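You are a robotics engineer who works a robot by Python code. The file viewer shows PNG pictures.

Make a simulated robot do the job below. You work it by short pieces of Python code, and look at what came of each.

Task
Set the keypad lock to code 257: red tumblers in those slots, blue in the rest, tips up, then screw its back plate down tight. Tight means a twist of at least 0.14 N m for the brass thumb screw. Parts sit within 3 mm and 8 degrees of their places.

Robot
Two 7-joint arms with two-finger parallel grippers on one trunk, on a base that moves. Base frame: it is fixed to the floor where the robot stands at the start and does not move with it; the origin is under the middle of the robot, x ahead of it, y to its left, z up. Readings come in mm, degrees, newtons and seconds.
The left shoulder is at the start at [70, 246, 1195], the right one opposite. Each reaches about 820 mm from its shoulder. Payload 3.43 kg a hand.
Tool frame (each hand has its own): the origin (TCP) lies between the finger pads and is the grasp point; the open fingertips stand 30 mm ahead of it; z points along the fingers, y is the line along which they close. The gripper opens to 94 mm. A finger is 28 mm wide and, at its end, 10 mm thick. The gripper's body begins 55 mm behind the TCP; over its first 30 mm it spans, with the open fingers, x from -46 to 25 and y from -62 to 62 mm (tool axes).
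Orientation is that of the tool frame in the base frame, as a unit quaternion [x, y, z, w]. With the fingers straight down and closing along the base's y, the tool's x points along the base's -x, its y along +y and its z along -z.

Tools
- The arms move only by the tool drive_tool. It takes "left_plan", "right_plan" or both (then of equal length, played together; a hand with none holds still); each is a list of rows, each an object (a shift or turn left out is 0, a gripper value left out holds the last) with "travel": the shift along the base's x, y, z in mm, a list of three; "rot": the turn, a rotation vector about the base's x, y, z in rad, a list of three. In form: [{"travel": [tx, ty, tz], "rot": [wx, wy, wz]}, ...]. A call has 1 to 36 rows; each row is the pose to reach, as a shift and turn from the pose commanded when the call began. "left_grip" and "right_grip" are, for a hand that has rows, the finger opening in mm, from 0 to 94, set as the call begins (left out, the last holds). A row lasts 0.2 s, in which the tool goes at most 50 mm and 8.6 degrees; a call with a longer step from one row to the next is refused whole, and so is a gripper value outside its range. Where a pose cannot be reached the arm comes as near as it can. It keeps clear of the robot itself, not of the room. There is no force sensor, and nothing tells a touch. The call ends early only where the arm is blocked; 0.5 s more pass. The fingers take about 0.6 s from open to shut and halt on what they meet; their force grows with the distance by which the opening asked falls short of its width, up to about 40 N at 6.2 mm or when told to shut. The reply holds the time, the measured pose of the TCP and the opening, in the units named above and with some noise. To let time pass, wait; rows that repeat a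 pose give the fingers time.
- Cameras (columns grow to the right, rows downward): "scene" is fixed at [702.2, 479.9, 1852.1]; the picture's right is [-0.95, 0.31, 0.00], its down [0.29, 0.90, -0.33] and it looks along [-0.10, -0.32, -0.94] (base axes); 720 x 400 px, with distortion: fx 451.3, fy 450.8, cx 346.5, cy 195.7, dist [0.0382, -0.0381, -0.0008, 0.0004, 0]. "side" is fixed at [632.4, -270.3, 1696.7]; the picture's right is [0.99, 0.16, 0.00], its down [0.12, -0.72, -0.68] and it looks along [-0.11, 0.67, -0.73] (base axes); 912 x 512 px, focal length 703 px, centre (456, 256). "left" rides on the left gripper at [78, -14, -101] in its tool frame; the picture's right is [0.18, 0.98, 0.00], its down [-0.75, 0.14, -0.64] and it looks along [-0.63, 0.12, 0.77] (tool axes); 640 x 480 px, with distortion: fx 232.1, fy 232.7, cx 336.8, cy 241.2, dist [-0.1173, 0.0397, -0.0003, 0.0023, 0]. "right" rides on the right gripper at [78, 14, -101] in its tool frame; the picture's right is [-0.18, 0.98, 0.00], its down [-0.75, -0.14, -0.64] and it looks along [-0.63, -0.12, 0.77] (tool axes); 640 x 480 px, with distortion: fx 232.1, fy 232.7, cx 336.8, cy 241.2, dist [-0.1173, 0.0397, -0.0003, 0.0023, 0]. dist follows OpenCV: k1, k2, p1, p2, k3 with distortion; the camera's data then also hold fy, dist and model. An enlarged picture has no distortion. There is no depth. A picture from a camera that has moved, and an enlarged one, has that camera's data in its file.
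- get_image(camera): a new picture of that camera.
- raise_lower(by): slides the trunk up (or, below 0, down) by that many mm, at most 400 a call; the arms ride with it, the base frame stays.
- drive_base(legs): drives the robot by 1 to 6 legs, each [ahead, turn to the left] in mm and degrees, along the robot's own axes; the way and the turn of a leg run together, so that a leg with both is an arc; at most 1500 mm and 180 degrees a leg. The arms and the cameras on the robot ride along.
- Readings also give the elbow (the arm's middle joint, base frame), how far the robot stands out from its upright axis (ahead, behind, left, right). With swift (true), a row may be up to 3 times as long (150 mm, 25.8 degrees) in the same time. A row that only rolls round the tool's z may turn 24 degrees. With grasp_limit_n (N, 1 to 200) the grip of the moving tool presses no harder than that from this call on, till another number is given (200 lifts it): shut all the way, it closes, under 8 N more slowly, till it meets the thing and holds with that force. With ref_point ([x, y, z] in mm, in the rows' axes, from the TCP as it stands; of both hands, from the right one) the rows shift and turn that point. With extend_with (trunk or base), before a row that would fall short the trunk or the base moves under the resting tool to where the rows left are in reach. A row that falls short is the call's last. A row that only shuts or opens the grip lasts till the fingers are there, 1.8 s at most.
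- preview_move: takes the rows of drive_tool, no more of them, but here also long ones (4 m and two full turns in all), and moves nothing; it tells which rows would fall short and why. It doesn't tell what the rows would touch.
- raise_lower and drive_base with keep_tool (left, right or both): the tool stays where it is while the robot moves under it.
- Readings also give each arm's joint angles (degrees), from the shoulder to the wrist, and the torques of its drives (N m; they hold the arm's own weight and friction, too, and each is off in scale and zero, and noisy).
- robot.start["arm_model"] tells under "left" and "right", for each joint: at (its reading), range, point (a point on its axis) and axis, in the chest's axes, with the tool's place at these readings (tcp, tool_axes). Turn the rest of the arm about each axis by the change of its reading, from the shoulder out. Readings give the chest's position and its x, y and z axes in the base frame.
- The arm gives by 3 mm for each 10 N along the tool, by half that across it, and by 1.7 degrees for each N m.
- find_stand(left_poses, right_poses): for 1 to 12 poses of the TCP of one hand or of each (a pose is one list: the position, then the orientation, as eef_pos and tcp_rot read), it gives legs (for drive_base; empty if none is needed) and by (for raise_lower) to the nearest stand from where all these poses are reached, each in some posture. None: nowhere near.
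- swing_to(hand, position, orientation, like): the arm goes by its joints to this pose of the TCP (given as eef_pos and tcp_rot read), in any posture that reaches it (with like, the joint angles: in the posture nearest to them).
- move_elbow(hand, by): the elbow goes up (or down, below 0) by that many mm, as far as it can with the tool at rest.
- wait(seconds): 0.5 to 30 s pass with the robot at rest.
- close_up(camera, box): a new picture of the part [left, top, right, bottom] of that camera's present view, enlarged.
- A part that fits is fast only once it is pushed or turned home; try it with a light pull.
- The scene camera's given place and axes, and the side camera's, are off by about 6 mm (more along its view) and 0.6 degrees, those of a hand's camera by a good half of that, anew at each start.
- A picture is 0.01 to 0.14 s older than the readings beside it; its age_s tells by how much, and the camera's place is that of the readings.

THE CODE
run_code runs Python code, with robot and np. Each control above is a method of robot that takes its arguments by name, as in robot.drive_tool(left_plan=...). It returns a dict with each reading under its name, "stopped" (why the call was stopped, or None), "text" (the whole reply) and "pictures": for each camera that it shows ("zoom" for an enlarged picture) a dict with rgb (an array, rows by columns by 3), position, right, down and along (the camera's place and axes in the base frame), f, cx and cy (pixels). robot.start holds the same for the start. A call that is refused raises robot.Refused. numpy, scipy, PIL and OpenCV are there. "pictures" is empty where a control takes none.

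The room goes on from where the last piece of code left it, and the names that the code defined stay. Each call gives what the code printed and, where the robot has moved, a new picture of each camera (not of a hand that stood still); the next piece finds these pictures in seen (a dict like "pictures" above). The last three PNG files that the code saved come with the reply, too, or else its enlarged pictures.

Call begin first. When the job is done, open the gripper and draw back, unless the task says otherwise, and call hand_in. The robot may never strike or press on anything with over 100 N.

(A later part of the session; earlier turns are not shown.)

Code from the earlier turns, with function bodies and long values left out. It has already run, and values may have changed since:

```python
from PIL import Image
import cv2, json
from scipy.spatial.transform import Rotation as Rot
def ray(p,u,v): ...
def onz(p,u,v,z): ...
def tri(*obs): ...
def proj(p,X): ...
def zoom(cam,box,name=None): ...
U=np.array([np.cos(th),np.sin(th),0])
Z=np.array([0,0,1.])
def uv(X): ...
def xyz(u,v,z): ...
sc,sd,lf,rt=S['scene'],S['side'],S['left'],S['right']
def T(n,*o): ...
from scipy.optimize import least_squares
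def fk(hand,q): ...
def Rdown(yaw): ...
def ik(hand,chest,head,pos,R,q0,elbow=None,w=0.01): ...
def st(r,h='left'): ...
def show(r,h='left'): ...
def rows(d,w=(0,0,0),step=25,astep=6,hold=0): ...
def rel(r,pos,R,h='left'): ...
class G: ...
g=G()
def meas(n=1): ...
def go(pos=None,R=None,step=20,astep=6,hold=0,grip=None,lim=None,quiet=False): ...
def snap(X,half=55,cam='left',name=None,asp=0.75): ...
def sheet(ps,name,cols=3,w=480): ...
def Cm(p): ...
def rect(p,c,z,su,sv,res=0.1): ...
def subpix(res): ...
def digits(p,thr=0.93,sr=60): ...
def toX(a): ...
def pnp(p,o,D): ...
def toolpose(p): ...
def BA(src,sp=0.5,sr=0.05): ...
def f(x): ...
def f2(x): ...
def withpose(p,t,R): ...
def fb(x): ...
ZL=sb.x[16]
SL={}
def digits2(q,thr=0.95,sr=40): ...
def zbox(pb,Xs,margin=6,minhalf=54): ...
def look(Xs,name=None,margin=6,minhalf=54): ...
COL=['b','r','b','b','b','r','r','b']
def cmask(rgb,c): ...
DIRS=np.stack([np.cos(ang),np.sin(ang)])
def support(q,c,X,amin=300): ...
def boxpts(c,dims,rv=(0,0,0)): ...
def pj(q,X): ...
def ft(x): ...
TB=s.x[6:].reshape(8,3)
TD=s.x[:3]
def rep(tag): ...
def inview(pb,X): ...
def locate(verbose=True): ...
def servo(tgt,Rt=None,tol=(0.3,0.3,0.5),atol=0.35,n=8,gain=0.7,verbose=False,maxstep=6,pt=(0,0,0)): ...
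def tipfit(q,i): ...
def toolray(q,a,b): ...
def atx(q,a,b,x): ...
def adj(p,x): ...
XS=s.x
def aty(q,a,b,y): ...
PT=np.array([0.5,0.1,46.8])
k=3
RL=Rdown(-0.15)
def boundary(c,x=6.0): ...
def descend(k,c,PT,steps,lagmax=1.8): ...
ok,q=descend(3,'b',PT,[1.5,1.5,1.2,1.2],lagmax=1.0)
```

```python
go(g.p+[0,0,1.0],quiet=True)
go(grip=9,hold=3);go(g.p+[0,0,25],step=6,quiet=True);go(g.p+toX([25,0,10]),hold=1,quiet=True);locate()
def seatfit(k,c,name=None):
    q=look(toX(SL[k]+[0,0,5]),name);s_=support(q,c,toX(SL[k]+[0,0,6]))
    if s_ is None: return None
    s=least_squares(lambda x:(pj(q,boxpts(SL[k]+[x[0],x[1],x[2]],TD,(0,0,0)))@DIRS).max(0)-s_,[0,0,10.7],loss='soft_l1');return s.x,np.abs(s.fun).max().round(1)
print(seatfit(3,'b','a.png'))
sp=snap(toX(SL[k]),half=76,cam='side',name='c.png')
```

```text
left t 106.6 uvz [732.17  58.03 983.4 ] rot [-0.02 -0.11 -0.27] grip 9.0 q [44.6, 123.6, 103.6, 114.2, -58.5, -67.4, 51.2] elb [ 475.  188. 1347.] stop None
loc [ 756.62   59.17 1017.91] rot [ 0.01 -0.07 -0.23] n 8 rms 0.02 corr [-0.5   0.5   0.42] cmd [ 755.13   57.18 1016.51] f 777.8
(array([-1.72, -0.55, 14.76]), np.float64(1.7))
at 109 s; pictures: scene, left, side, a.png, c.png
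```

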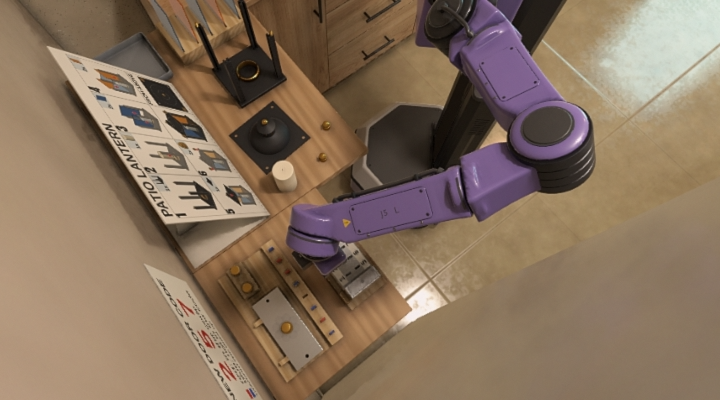

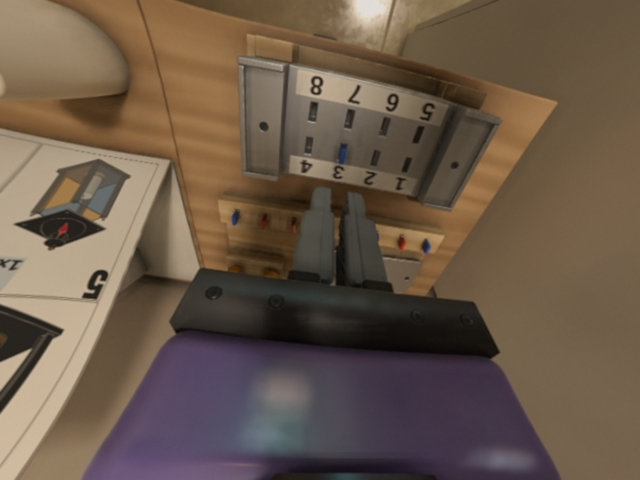

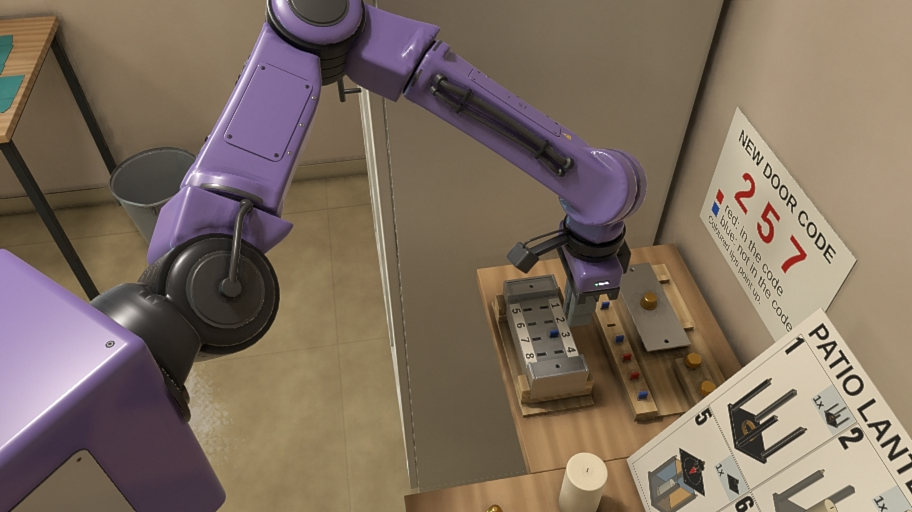

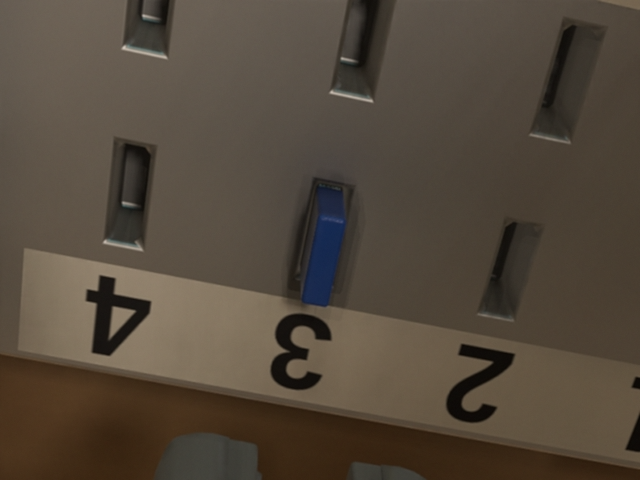

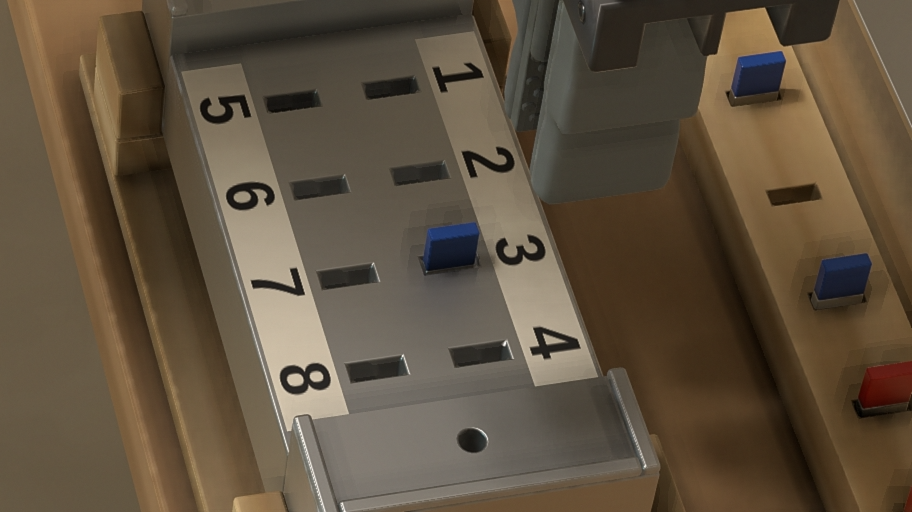

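```python
print('top of placed',uv(tri((adj(sp,XS),454,229),(look(toX(SL[3]+[0,0,5])),322,262))[0])-SL[3])
def glide(tgt,Rt,pt,zs,gain=0.7):
    """go down through heights zs (of the tool point), mending the sideways error on the way"""
    for z_ in zs:
        t,R=locate(False)
        if not g.ok: return False
        e=np.array([tgt[0],tgt[1],z_])-uv(t+R@np.array(pt,float));w=Rot.from_matrix(Rt@R.T).as_rotvec()
        e[:2]*=np.where(np.abs(e[:2])>1.5,0.9,gain)
        go(g.p+toX(e),Rot.from_rotvec(w*0.6*(np.degrees(np.linalg.norm(w))>0.25)).as_matrix()@g.R,step=5,hold=1,quiet=True)
    return True
def pick(i):
    if g.p[2]<1005: go(np.r_[g.p[:2],1010],quiet=True)
    go(xyz(TB[i,0]-2,TB[i,1]-1,1010),grip=12,quiet=True)
    go(g.p+[0,0,-28],hold=1,quiet=True)
    R0=Rdown(-0.15)
    assert glide(TB[i],R0,(0,0,0),[975,968])
    locate();x,res=tipfit(look(toX(TB[i])),i);print('tip',x,res,'map',TB[i]);assert np.abs(x-TB[i,:2]).max()<1 and res<3
    assert glide(x,R0,(0,0,0),[961,956.5,953.5])
    assert servo([x[0],x[1],953.3],R0,tol=(0.7,0.4,0.7),atol=0.5)
    x,res=tipfit(look(toX(TB[i])),i)
    go(grip=0,lim=15,hold=5,quiet=True);locate();assert g.ok
    top=g.Rt.T@(toX([x[0],x[1],930.5])-g.t);print('top in tool',top,'grip',g.r['left_grip_width'])
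    assert 2<g.r['left_grip_width']<3.6
    g.PT=np.array([top[0]-0.2,0.1,top[2]+23.6])
    b1,q1=boundary(COL[i])
    go(g.p+[0,0,15],step=3,quiet=True);go(g.p+[0,0,45],step=12,quiet=True);locate(False)
    b2,q2=boundary(COL[i]);pred=-101.5+(top[2]+10.2+101.5)*(81.18-6)/(81.18-g.PT[0]-5.5)
    print('boundary shut',b1,'lifted',b2,'pred',round(pred,2),'PT',g.PT,'grip',g.r['left_grip_width']);show(g.r)
    g.c=COL[i];return q1,q2,abs(b2-pred)<1.2
def hover(k):
    PT=g.PT
    go(np.r_[g.p[:2],1025],quiet=True)
    go(xyz(SL[k][0]-2,SL[k][1]-1,1025),hold=1,quiet=True)
    assert glide(SL[k],RL,PT,[ZL+17,ZL+11,ZL+7,ZL+4.5,ZL+2.5])
    for tries in range(6):
        locate(False);e=uv(g.t+g.Rt@PT)-SL[k];print('  hover err',e)
        if abs(e[0])<0.55 and abs(e[1])<0.45 and g.ok: return True
        go(g.p+[0,0,4],quiet=True);assert glide(SL[k],RL,PT,[ZL+4.5,ZL+2.5])
    return False
def insert(k):
    PT=g.PT;locate(False);lag0=(g.t-g.p)[2];b0,q=boundary(g.c);prev=None
    for j in range(14):
        e=uv(g.t+g.Rt@PT)-SL[k];d=np.clip(-0.4*e,-.4,.4);d[2]=-2.0 if e[2]>-10 else -1.0
        go(g.p+toX(d),step=1.5,quiet=True);locate(False);b,q=boundary(g.c)
        e=uv(g.t+g.Rt@PT)-SL[k];lag=(g.t-g.p)[2]-lag0;print('  in',e,'lag',round(lag,2),'bnd',b)
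        if e[2]<-12.3: return True
        if lag>2.5 or b is None or abs(b-b0)>1 or not g.ok: print('  STOP');return False
    return False
def release(k):
    go(grip=9,hold=3,quiet=True);go(g.p+[0,0,15],step=5,quiet=True);go(g.p+toX([0,0,12]),quiet=True);go(g.p+toX([30,0,10]),hold=1,quiet=True);locate(False)
    return look(toX(SL[k]+[0,0,5]))
q1,q2,ok=pick(1);print(ok)
sheet([q1,q2],'a.png',cols=2,w=640)
```

```text
top of placed [-0.53 -0.41 12.2 ]
loc [825.23 147.86 968.01] rot [-0.02 -0.15 -0.23] n 2 rms 0.01 corr [-0.95  0.32 -0.29] cmd [822.54 146.22 968.26] f 1170.6
tip [825.4  147.35] 1.7881356334210636 map [825.76 147.79 930.5 ]
  servo 1 err [-0.35 -0.22 -0.33] ang [-0.05 -0.    0.08] ok
loc [825.87 147.25 953.43] rot [ 0.05  0.02 -0.23] n 2 rms 0.01 corr [ 0.63 -0.09 -0.25] cmd [823.77 144.65 953.63] f 1048.2
top in tool [ 0.58  0.19 22.93] grip 2.4
boundary shut 33.05 lifted 32.75 pred 32.93 PT [ 0.38  0.1  46.53] grip 2.4
left t 120.6 uvz [ 826.03  147.53 1015.3 ] rot [ 0.09 -0.13 -0.27] grip 2.4 q [48.1, 113.7, 106.2, 83.3, -47.0, -82.7, 35.2] elb [ 511.  185. 1311.] stop None
True
at 121 s; pictures: scene, left, side, a.png
```

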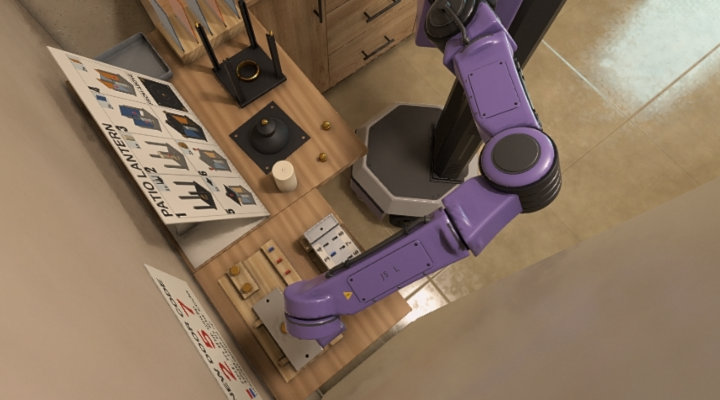

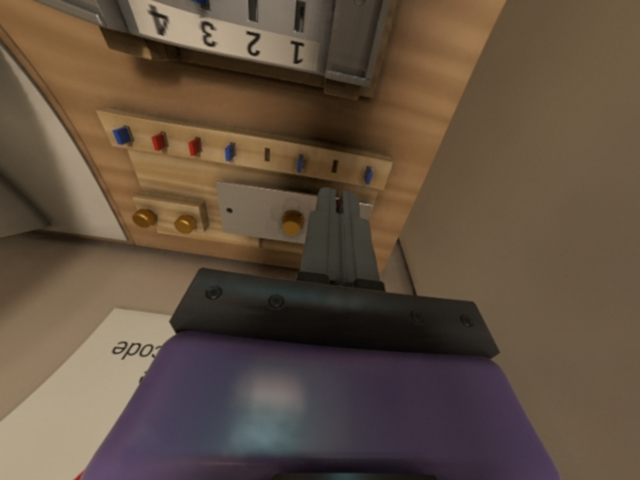

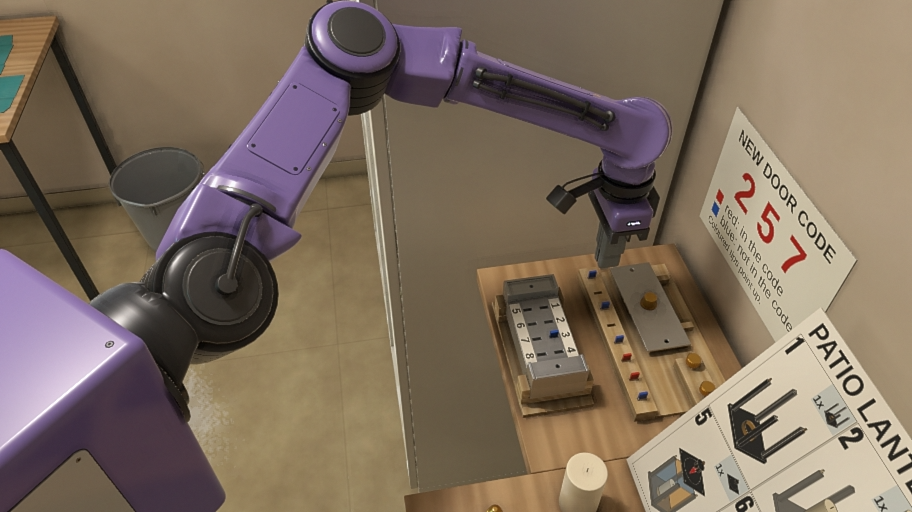

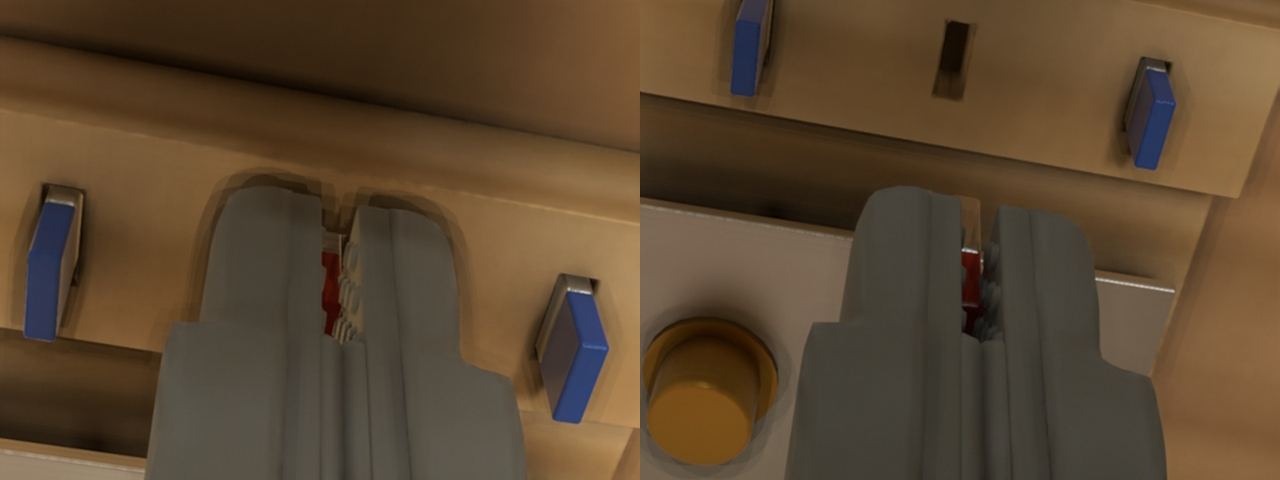

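```python
def place(k):
    ok=hover(k);qa=look(toX(SL[k]))
    if not ok: sheet([qa],'a.png',w=640);return False
    ok=insert(k);qb=look(toX(SL[k]));ims=[qa,qb]
    if ok: ims.append(release(k))
    sheet(ims,'a.png',cols=3,w=560);snap(xyz(720,72,950),half=76,cam='side',name='c.png');return ok
print(place(2))
```

```text
hover err [-0.12  0.42  2.37]
  in [0.07 0.59 0.28] lag -0.09 bnd 32.7
  in [ 0.17  0.5  -1.97] lag -0.34 bnd 32.7
  in [-0.36 -0.13 -4.24] lag -0.61 bnd 32.7
  in [-0.31 -0.12 -6.52] lag -0.89 bnd 32.7
  in [ 0.16  0.43 -8.73] lag -1.1 bnd 32.75
  in [ -0.05  -0.12 -10.56] lag -0.92 bnd 32.75
  in [  0.07   0.05 -10.58] lag 0.05 bnd 32.75
  in [ -0.02  -0.17 -12.05] lag -0.41 bnd 32.75
  in [ -0.21  -0.19 -12.29] lag 0.35 bnd 32.75
  in [ -0.12  -0.17 -12.62] lag 1.01 bnd 32.8
True
at 137 s; pictures: scene, left, side, a.png, c.png
```

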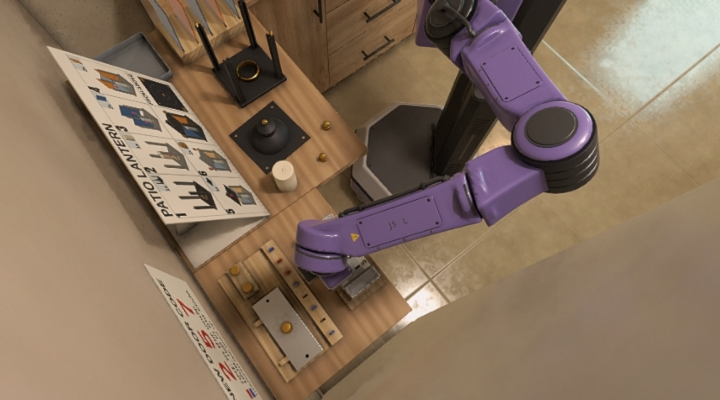

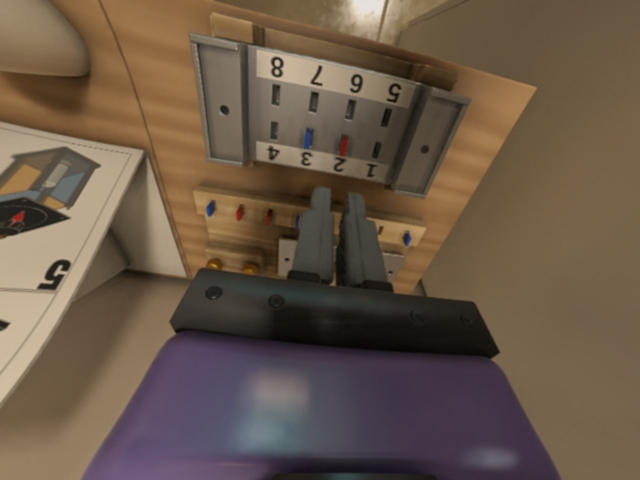

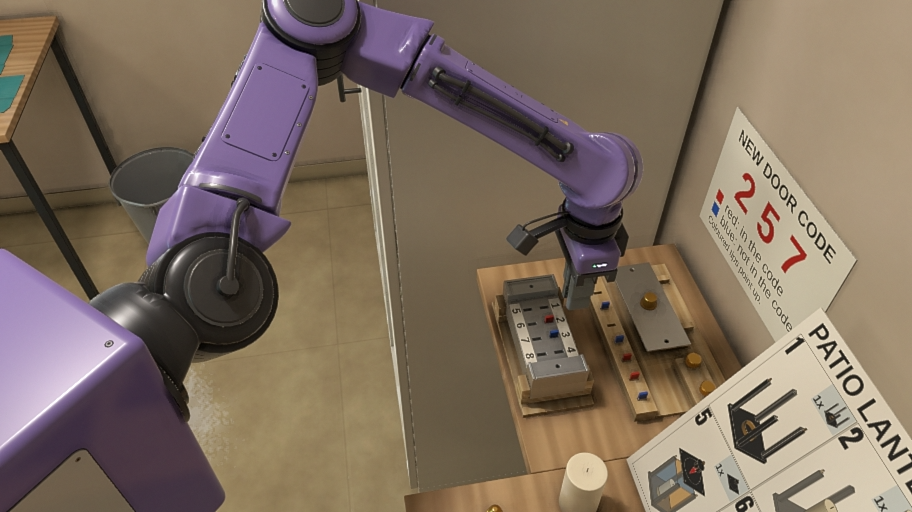

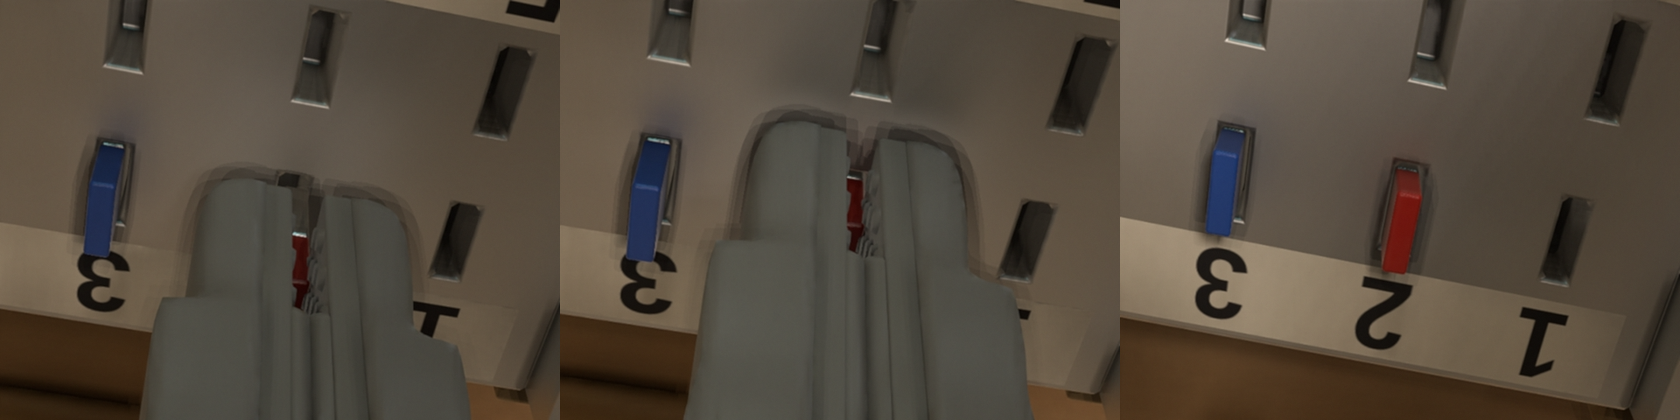

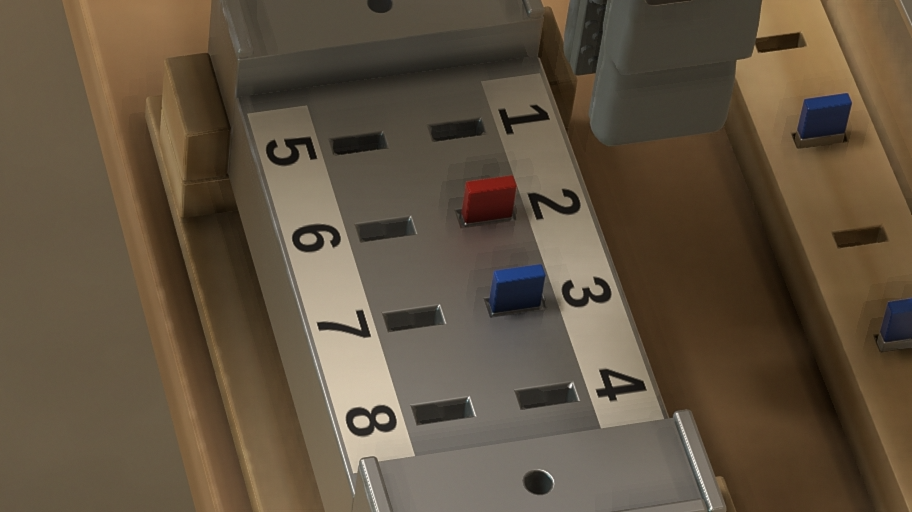

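```python
locate_digits=locate
g.inrack=[0,2,4,5,6,7];g.skip=None
def locate(verbose=True):
    t,R=locate_digits(verbose)
    if g.ok or uv(t)[0]<790: return t,R
    obs_=[]
    for i in g.inrack:
        if i==g.skip or abs(TB[i,1]-uv(t)[1])>130: continue
        q=look(toX(TB[i]-[0,0,4]));s_=support(q,COL[i],toX(TB[i]-[0,0,4]))
        if s_ is not None: obs_.append((i,q,s_))
    if len(obs_)<2: return t,R
    def f(y): return np.r_[np.concatenate([(pj(q,boxpts(TB[i],TD)-y)@DIRS).max(0)-s_ for i,q,s_ in obs_])/2,y/0.8]
    s=least_squares(f,np.zeros(3),loss='soft_l1');t=t+s.x;g.t=t;g.pb=withpose(g.pb,t,R);g.ok=True
    print('  tips loc',uv(t),[o[0] for o in obs_],'corr',uv(s.x),'res',np.abs(s.fun[:-3]).max().round(1)*2)
    return t,R
def pick(i):
    g.skip=None
    if g.p[2]<1005: go(np.r_[g.p[:2],1010],quiet=True)
    go(xyz(TB[i,0]-2,TB[i,1]-1,1010),grip=12,quiet=True)
    go(g.p+[0,0,-28],hold=1,quiet=True)
    R0=Rdown(-0.15)
    assert glide(TB[i],R0,(0,0,0),[975,968])
    locate();x,res=tipfit(look(toX(TB[i])),i);print('tip',x,res,'map',TB[i]);assert np.abs(x-TB[i,:2]).max()<1 and res<3
    assert glide(x,R0,(0,0,0),[961,956.5,953.5])
    assert servo([x[0],x[1],953.3],R0,tol=(0.7,0.4,0.7),atol=0.5)
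    g.skip=i;locate(False)
    x,res=tipfit(look(toX(TB[i])),i)
    go(grip=0,lim=15,hold=5,quiet=True);locate();assert g.ok
    top=g.Rt.T@(toX([x[0],x[1],930.5])-g.t);print('top in tool',top,'grip',g.r['left_grip_width'])
    assert 2<g.r['left_grip_width']<3.6
    g.inrack.remove(i)
    g.PT=np.array([top[0]-0.2,0.1,top[2]+23.6])
    b1,q1=boundary(COL[i])
    go(g.p+[0,0,15],step=3,quiet=True);go(g.p+[0,0,45],step=12,quiet=True);locate(False)
    b2,q2=boundary(COL[i]);pred=-101.5+(top[2]+10.2+101.5)*(81.18-6)/(81.18-g.PT[0]-5.5)
    print('boundary shut',b1,'lifted',b2,'pred',round(pred,2),'PT',g.PT,'grip',g.r['left_grip_width']);show(g.r)
    g.c=COL[i];sheet([q1,q2],'b.png',cols=2,w=560);return abs(b2-pred)<1.0
print(pick(0))
```

```text
no digits in view
  tips loc [826.28 180.46 983.68] [0, 2, 4] corr [-0.93  0.78  0.23] res 9.6
no digits in view
  tips loc [825.65 179.03 974.43] [0, 2, 4] corr [-0.21  0.15  0.61] res 9.6
no digits in view
  tips loc [825.05 178.1  968.09] [0, 2, 4] corr [-0.58  1.02  0.36] res 10.0
tip [825.45 177.93] 1.501263403670805 map [825.66 177.97 930.5 ]
no digits in view
  tips loc [825.05 178.09 968.09] [0, 2, 4] corr [-0.57  1.02  0.35] res 10.0
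no digits in view
  tips loc [826.05 176.95 960.47] [0, 2, 4] corr [0.18 0.49 1.8 ] res 10.8
no digits in view
  tips loc [825.24 177.74 957.08] [0, 2, 4] corr [-0.67  1.31  0.46] res 11.2
no digits in view
  tips loc [824.8  176.97 953.88] [0, 2, 4] corr [-0.07  1.   -0.37] res 11.2
no digits in view
  tips loc [825.46 177.75 952.56] [0, 2, 4] corr [0.49 0.26 1.29] res 12.2
no digits in view
  tips loc [825.63 177.87 952.81] [0, 2, 4] corr [0.22 0.51 0.5 ] res 12.2
  servo 2 err [-0.18  0.06  0.49] ang [ 0.05 -0.06  0.27] ok
no digits in view
  tips loc [825.53 177.87 952.72] [2, 4] corr [0.12 0.51 0.41] res 12.4
no digits in view
  tips loc [825.74 177.94 952.87] [2, 4] corr [-0.14  1.05  0.16] res 12.6
top in tool [ 0.44 -0.04 22.37] grip 2.5
boundary shut 32.45 lifted 32.45 pred 32.11 PT [ 0.24  0.1  45.97] grip 2.5
left t 151.8 uvz [ 823.85  176.73 1013.7 ] rot [ 0.13  0.09 -0.05] grip 2.5 q [50.0, 114.6, 102.8, 80.3, -45.6, -82.4, 30.7] elb [ 505.  188. 1312.] stop None
True
at 152 s; pictures: scene, left, side, b.png
```

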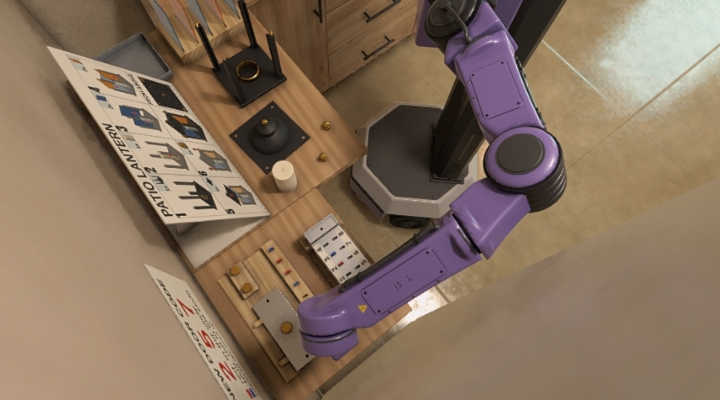

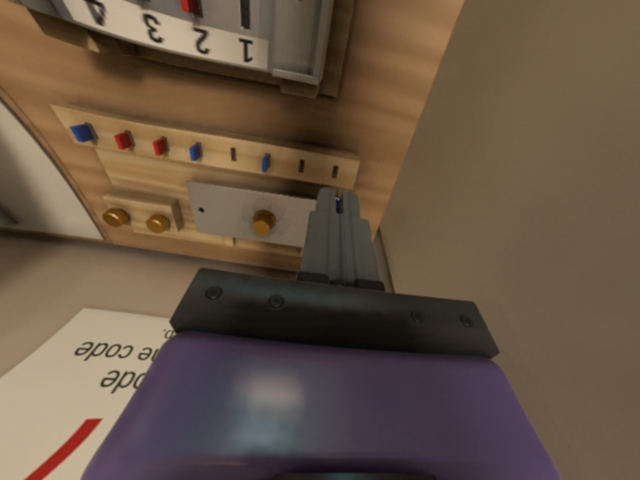

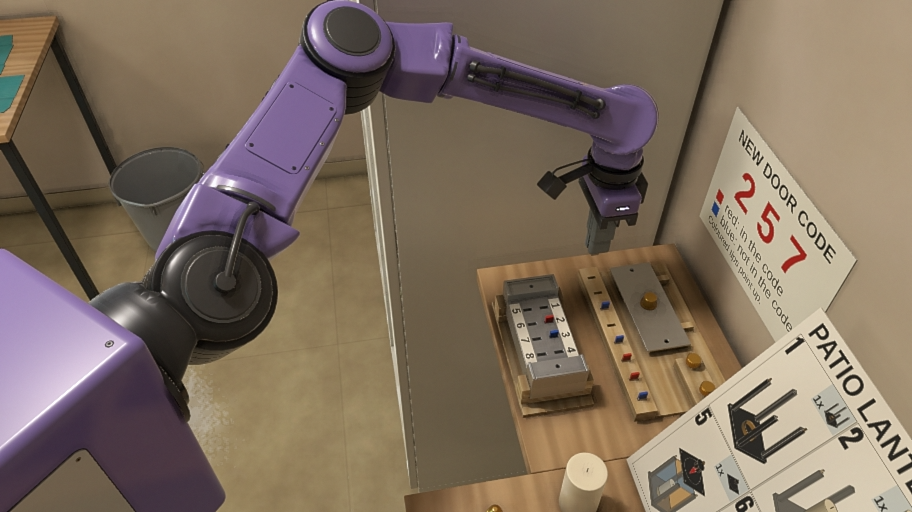

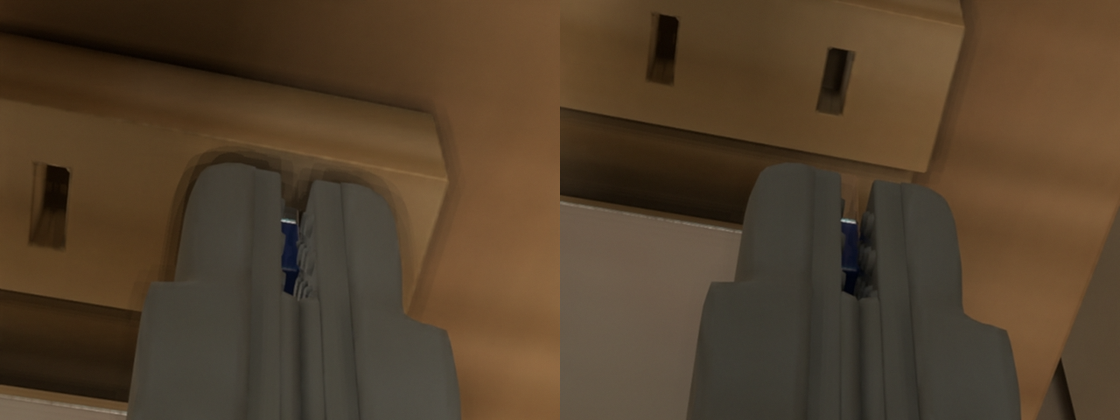

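```python
print(place(1))
```

```text
hover err [ 0.9  -0.01  2.17]
  hover err [0.38 0.97 2.53]
  hover err [0.15 0.44 3.03]
  in [0.24 0.47 1.82] lag 0.79 bnd 32.45
  in [-0.16 -0.32 -1.14] lag -0.16 bnd 32.45
  in [ 0.33  0.02 -3.68] lag -0.71 bnd 32.4
  in [ 0.42  0.02 -5.63] lag -0.66 bnd 32.45
  in [ 0.2  -0.09 -6.57] lag 0.4 bnd 32.45
  in [ 0.04 -0.07 -9.89] lag -0.92 bnd 32.45
  in [ -0.29   0.5  -12.35] lag -1.38 bnd 32.4
True
at 171 s; pictures: scene, left, side, a.png, c.png
```

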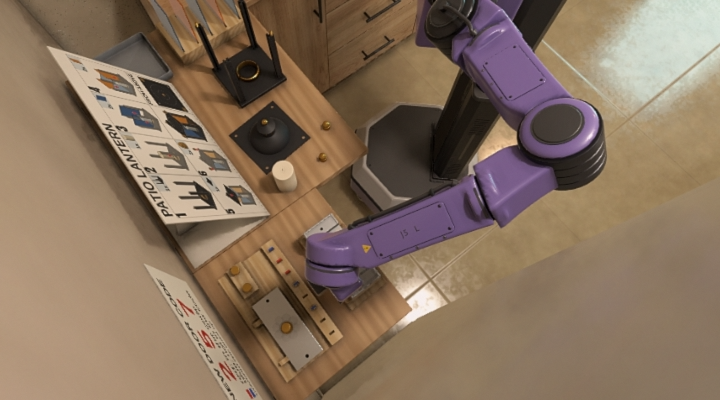

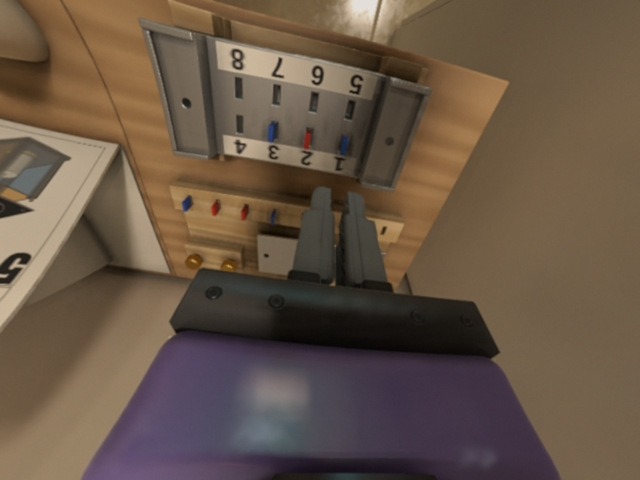

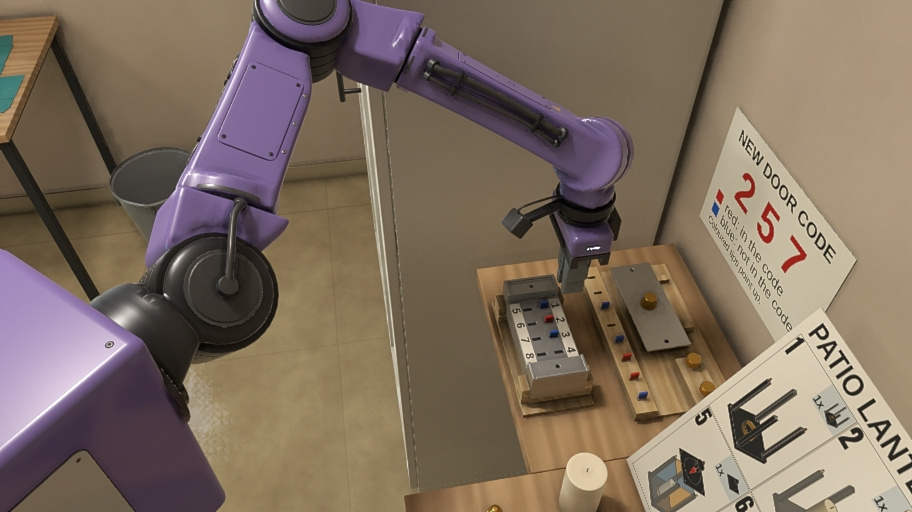

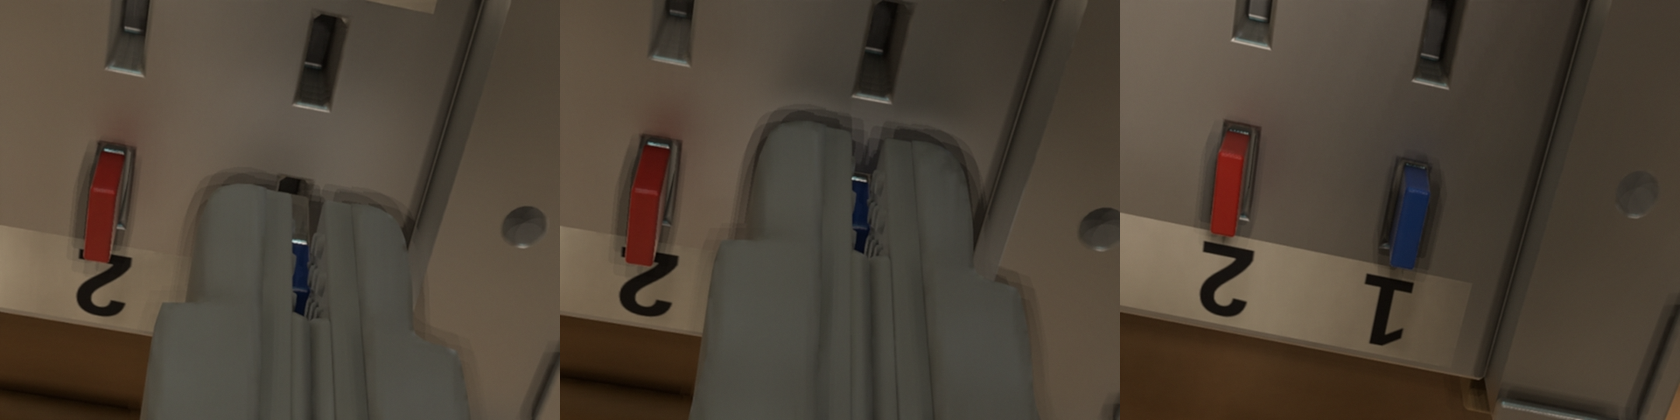

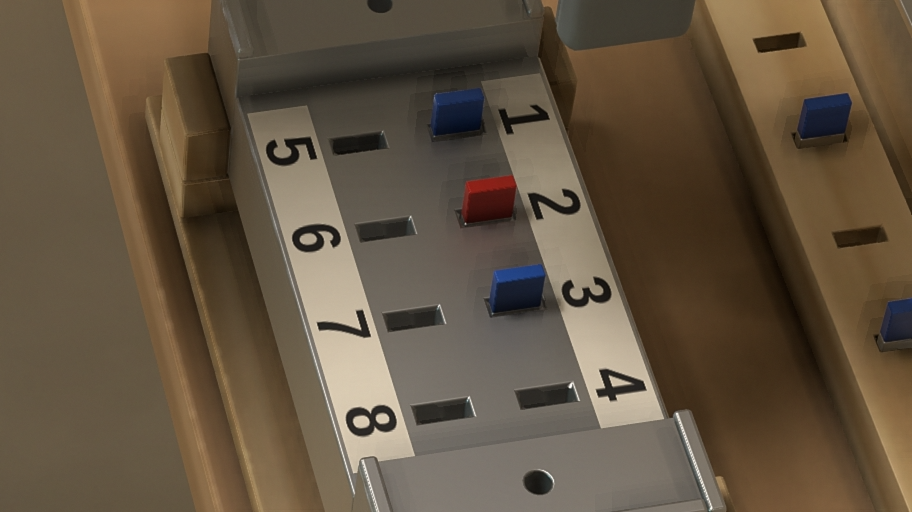

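```python
go(xyz(790,20,1030),hold=1,quiet=True);locate();A1=g.pb;Image.fromarray(A1['rgb']).resize((1280,960),Image.LANCZOS).save('a.png')
go(xyz(800,60,1100),hold=1,quiet=True);locate();A2=g.pb;Image.fromarray(A2['rgb']).resize((1280,960),Image.LANCZOS).save('b.png')
def atz(q,a,b,z):
    o,d=toolray(q,a,b);return o+d*(z-o[2])/d[2]
for px in [(203,268),(478,303)]: print('rail',atz(A1,*px,-55))
for px in [(170,322),(498,352),(178,335),(495,360),(85,478),(560,478)]: print('at x=25',atx(A1,*px,25),atx(A1,*px,20))
sda=adj(sd,XS)
```

```text
loc [ 791.87   22.27 1028.59] rot [-0.05  0.05  0.06] n 8 rms 0.04 corr [-0.28 -0.94  1.26] cmd [ 790.   20. 1030.] f 645.6
loc [ 803.41   61.72 1101.65] rot [-0.17  0.02  0.05] n 8 rms 0.05 corr [-0.84 -0.21  0.59] cmd [ 800.   60. 1100.] f 838.6
rail [ 24.73 -45.49 -55.  ]
rail [ 24.06  47.64 -55.  ]
at x=25 [ 25.   -46.01 -73.53] [ 20.   -48.73 -71.04]
at x=25 [ 25.    44.53 -73.51] [ 20.    49.87 -71.01]
at x=25 [ 25.   -42.64 -76.46] [ 20.   -45.06 -74.23]
at x=25 [ 25.    42.03 -75.96] [ 20.    47.15 -73.69]
at x=25 [ 25.   -44.06 -98.86] [ 20.   -46.6  -98.62]
at x=25 [ 25.    42.37 -98.69] [ 20.    47.52 -98.44]
at 174 s; pictures: scene, left, side, a.png, b.png
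```

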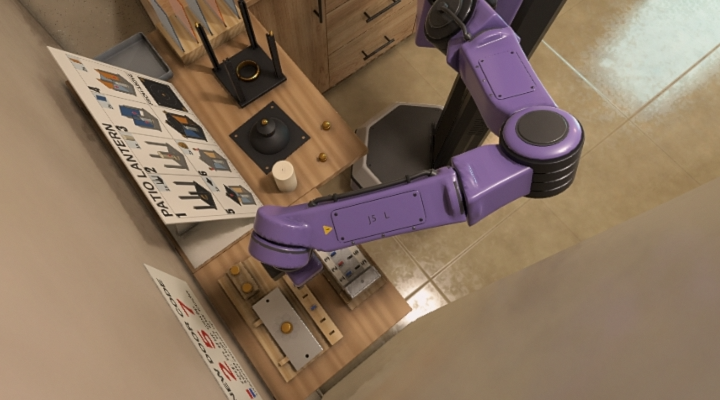

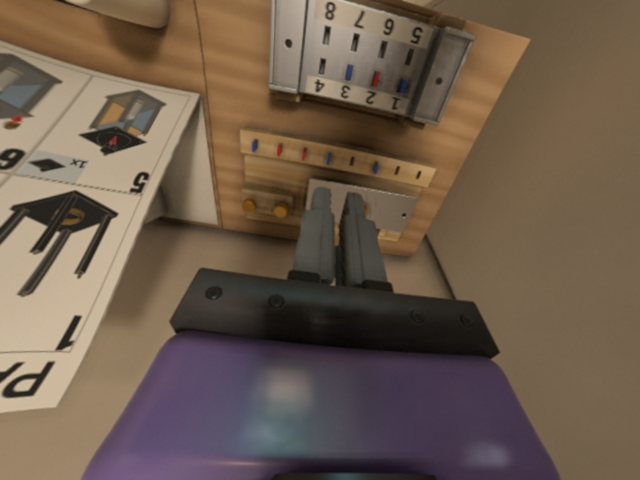

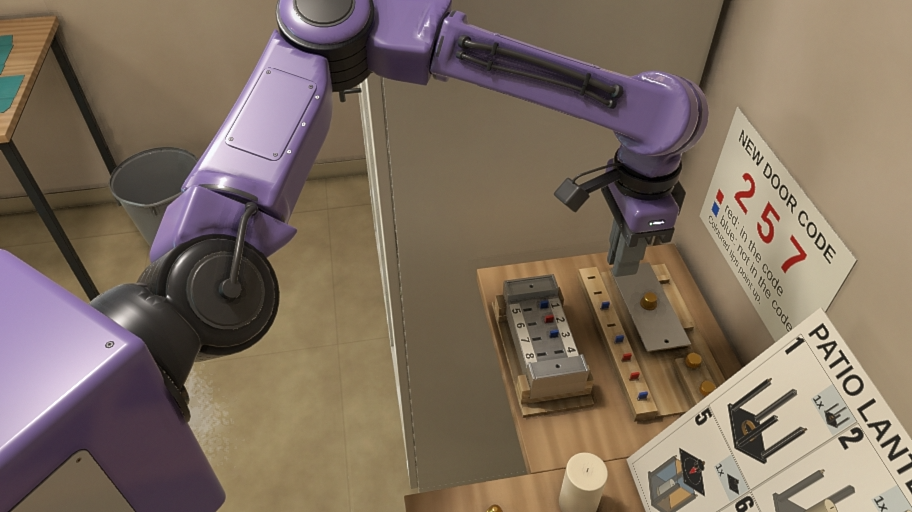

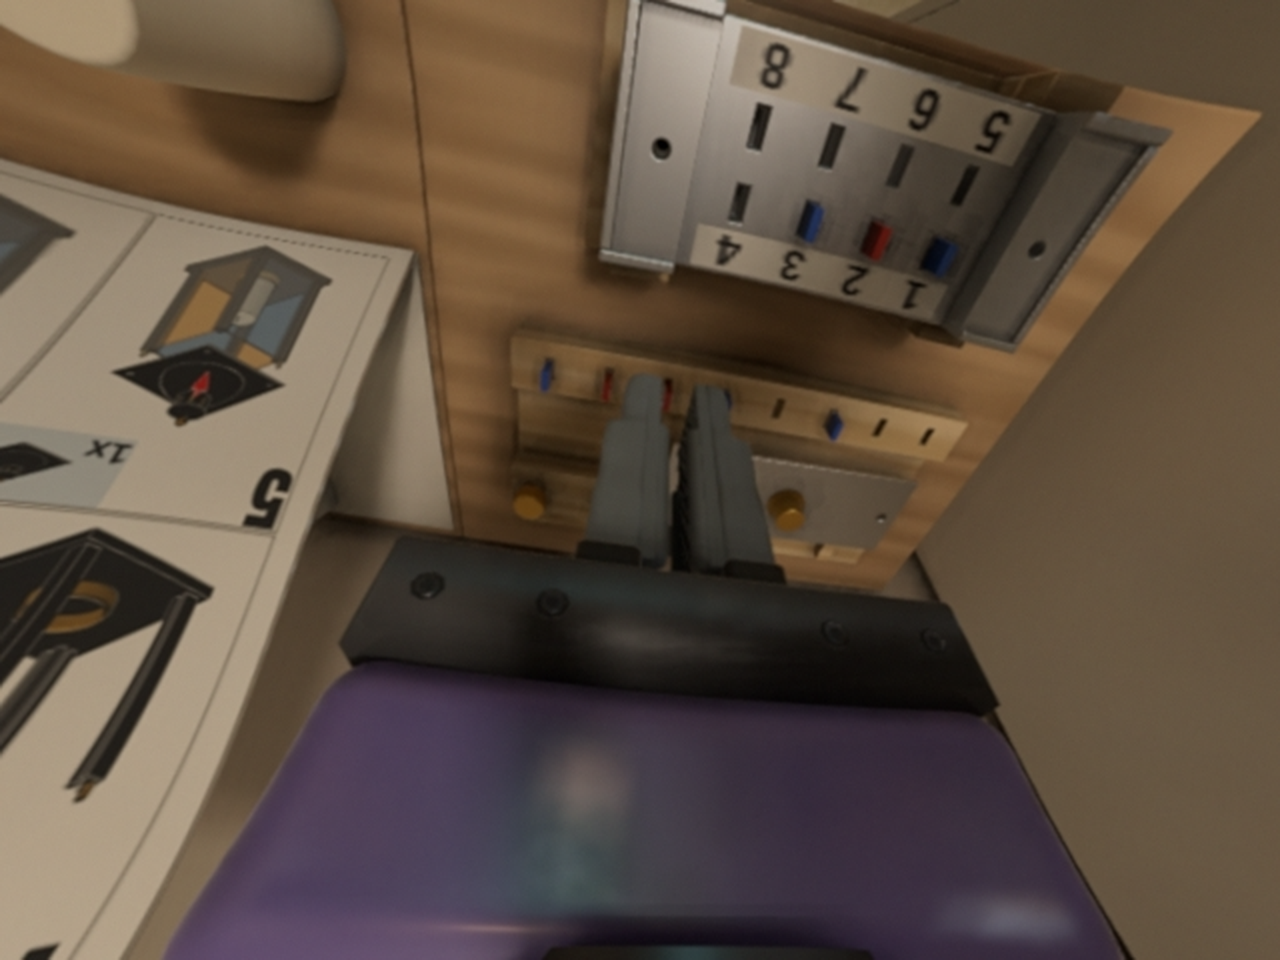

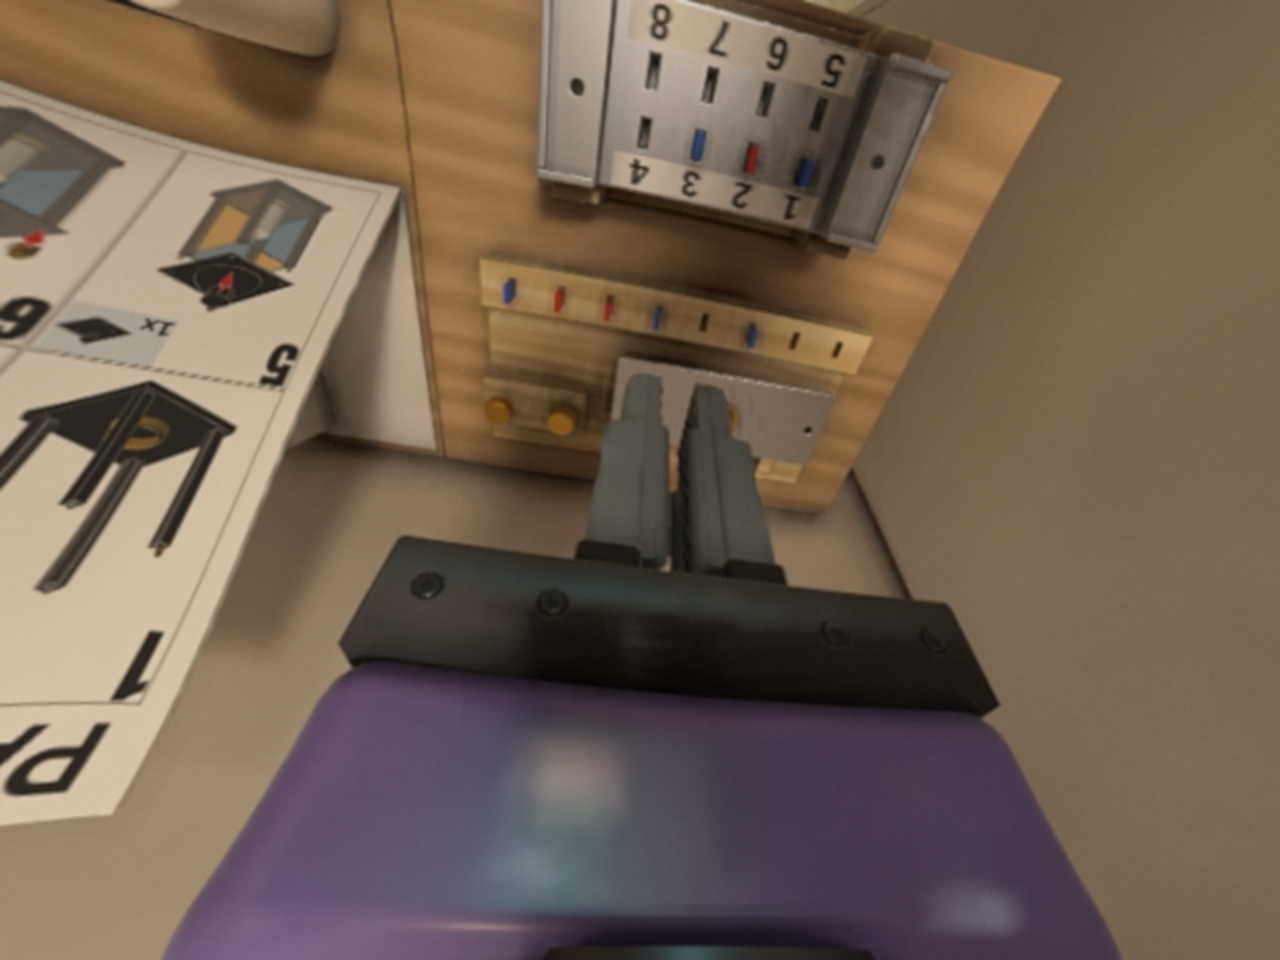

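```python
a=T('board bottom',(A1,206,125),(A2,199.5,93),(sda,627,459))
b=T('board top',(A2,57,407),(sda,822,308))
T('mid',(A1,137,267),(A2,143,194))
T('table back',(A1,230,268),(A2,222,229))
T('sign',(sda,857,260),(sc,144,263.5))
T('screw2',(A1,264,251),(A2,249,205))
assert max(uv(a)[1],uv(b)[1])<-95
ok=pick(7);print(ok)
```

```text
board bottom [ 781.94 -103.72  903.37] [0.08, 0.54, 0.62]
board top [ 935.01 -104.41 1162.97] [0.05, 0.05]
mid [ 848.84 -110.63 1024.32] [0.46, 0.46]
table back [ 990.68 -102.87  891.57] [0.49, 0.49]
sign [ 982.15  -68.92 1185.13] [1.73, 1.73]
screw2 [907.73 -41.21 928.89] [0.34, 0.34]
loc [825.02 -32.38 968.28] rot [-0.03 -0.01  0.03] n 3 rms 0.01 corr [-1.46 -0.14 -0.03] cmd [823.47 -34.62 967.77] f 955.8
tip [824.91 -33.02] 1.3321835408619904 map [824.87 -33.05 930.5 ]
  servo 5 err [ 0.64 -0.35  0.5 ] ang [-0.03  0.05 -0.2 ] ok
loc [824.95 -32.73 953.4 ] rot [-0.02  0.05 -0.22] n 2 rms 0.0 corr [-0.13 -0.45 -0.52] cmd [822.85 -34.91 953.34] f 1225.5
top in tool [ 0.28 -0.23 22.9 ] grip 2.6
boundary shut 31.05 lifted 31.15 pred 32.35 PT [ 0.08  0.1  46.5 ] grip 2.6
left t 188.8 uvz [ 825.77  -31.45 1015.7 ] rot [ 0.    0.   -0.39] grip 2.6 q [42.4, 100.8, 124.5, 96.1, -55.9, -91.7, 67.3] elb [ 554.  157. 1278.] stop None
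False
at 189 s; pictures: scene, left, side, b.png
```

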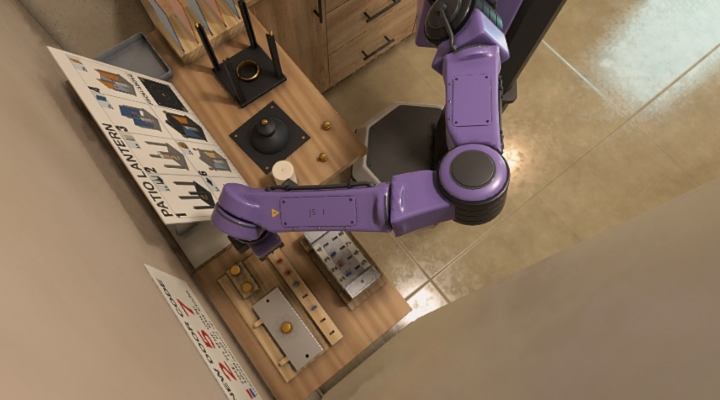

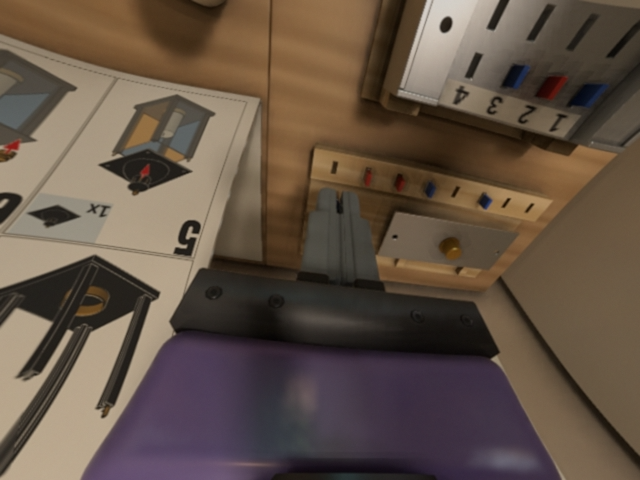

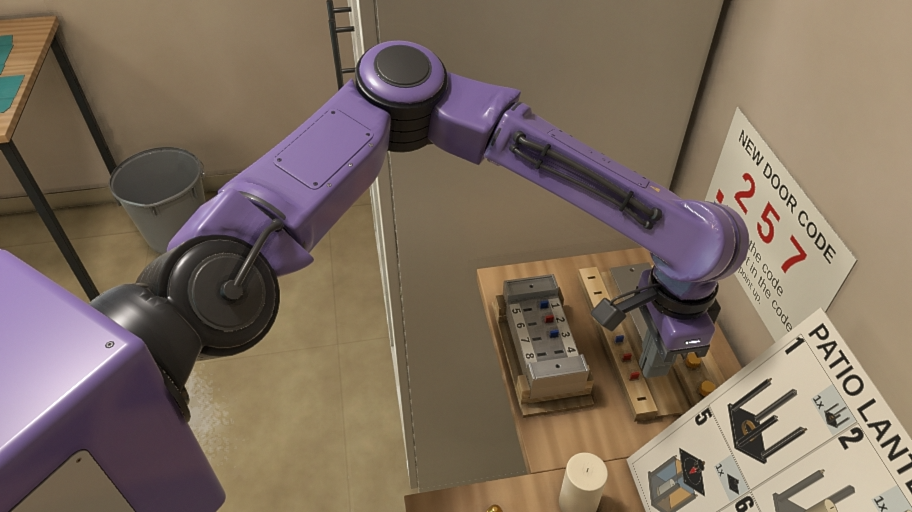

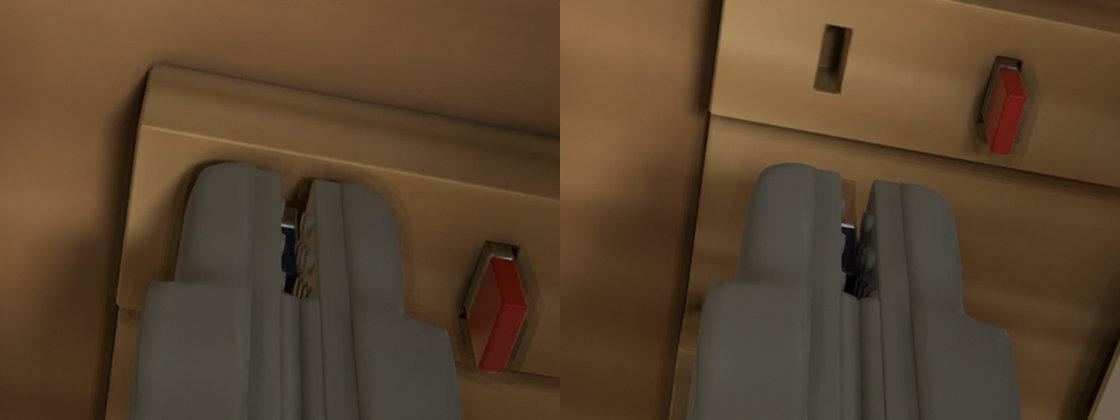

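```python
def showit():
    Rk=g.R
    go(xyz(790,50,1030),hold=0,quiet=True)
    go(xyz(790,50,1025),Rot.from_rotvec(-np.radians(25)*U).as_matrix()@Rk,hold=2,quiet=True);locate()
    sp=adj(snap(g.t+g.Rt@np.array([0,0,30.]),half=76,cam='side'),XS);sp['t'],sp['Rt']=g.t,g.Rt
    # rectify to the tumbler's near face: 0.05 mm a pixel, x +12..-12, z 30..52
    xs=np.arange(12,-12,-0.05);zs=np.arange(30,52,0.05);xx,zz=np.meshgrid(xs,zs)
    px=pj(sp,g.t+np.c_[xx.ravel(),np.full(xx.size,-1.5),zz.ravel()]@g.Rt.T).astype(np.float32).reshape(*xx.shape,2)
    im=cv2.remap(sp['rgb'],px[...,0],px[...,1],cv2.INTER_CUBIC)
    for x in (g.PT[0]-5.5,g.PT[0]+5.5): cv2.drawMarker(im,(int((12-x)*20),int((g.PT[2]-30)*20)),(0,255,0),cv2.MARKER_CROSS,14,1)
    Image.fromarray(im).save('b.png')
    go(xyz(790,50,1030),Rk,quiet=True)
showit()
```

```text
loc [ 792.85   53.33 1024.62] rot [-24.93  -0.08  -0.39] n 8 rms 0.06 corr [-0.05  0.6  -0.48] cmd [ 790.   50. 1025.] f 589.6
at 193 s; pictures: scene, left, side, b.png
```

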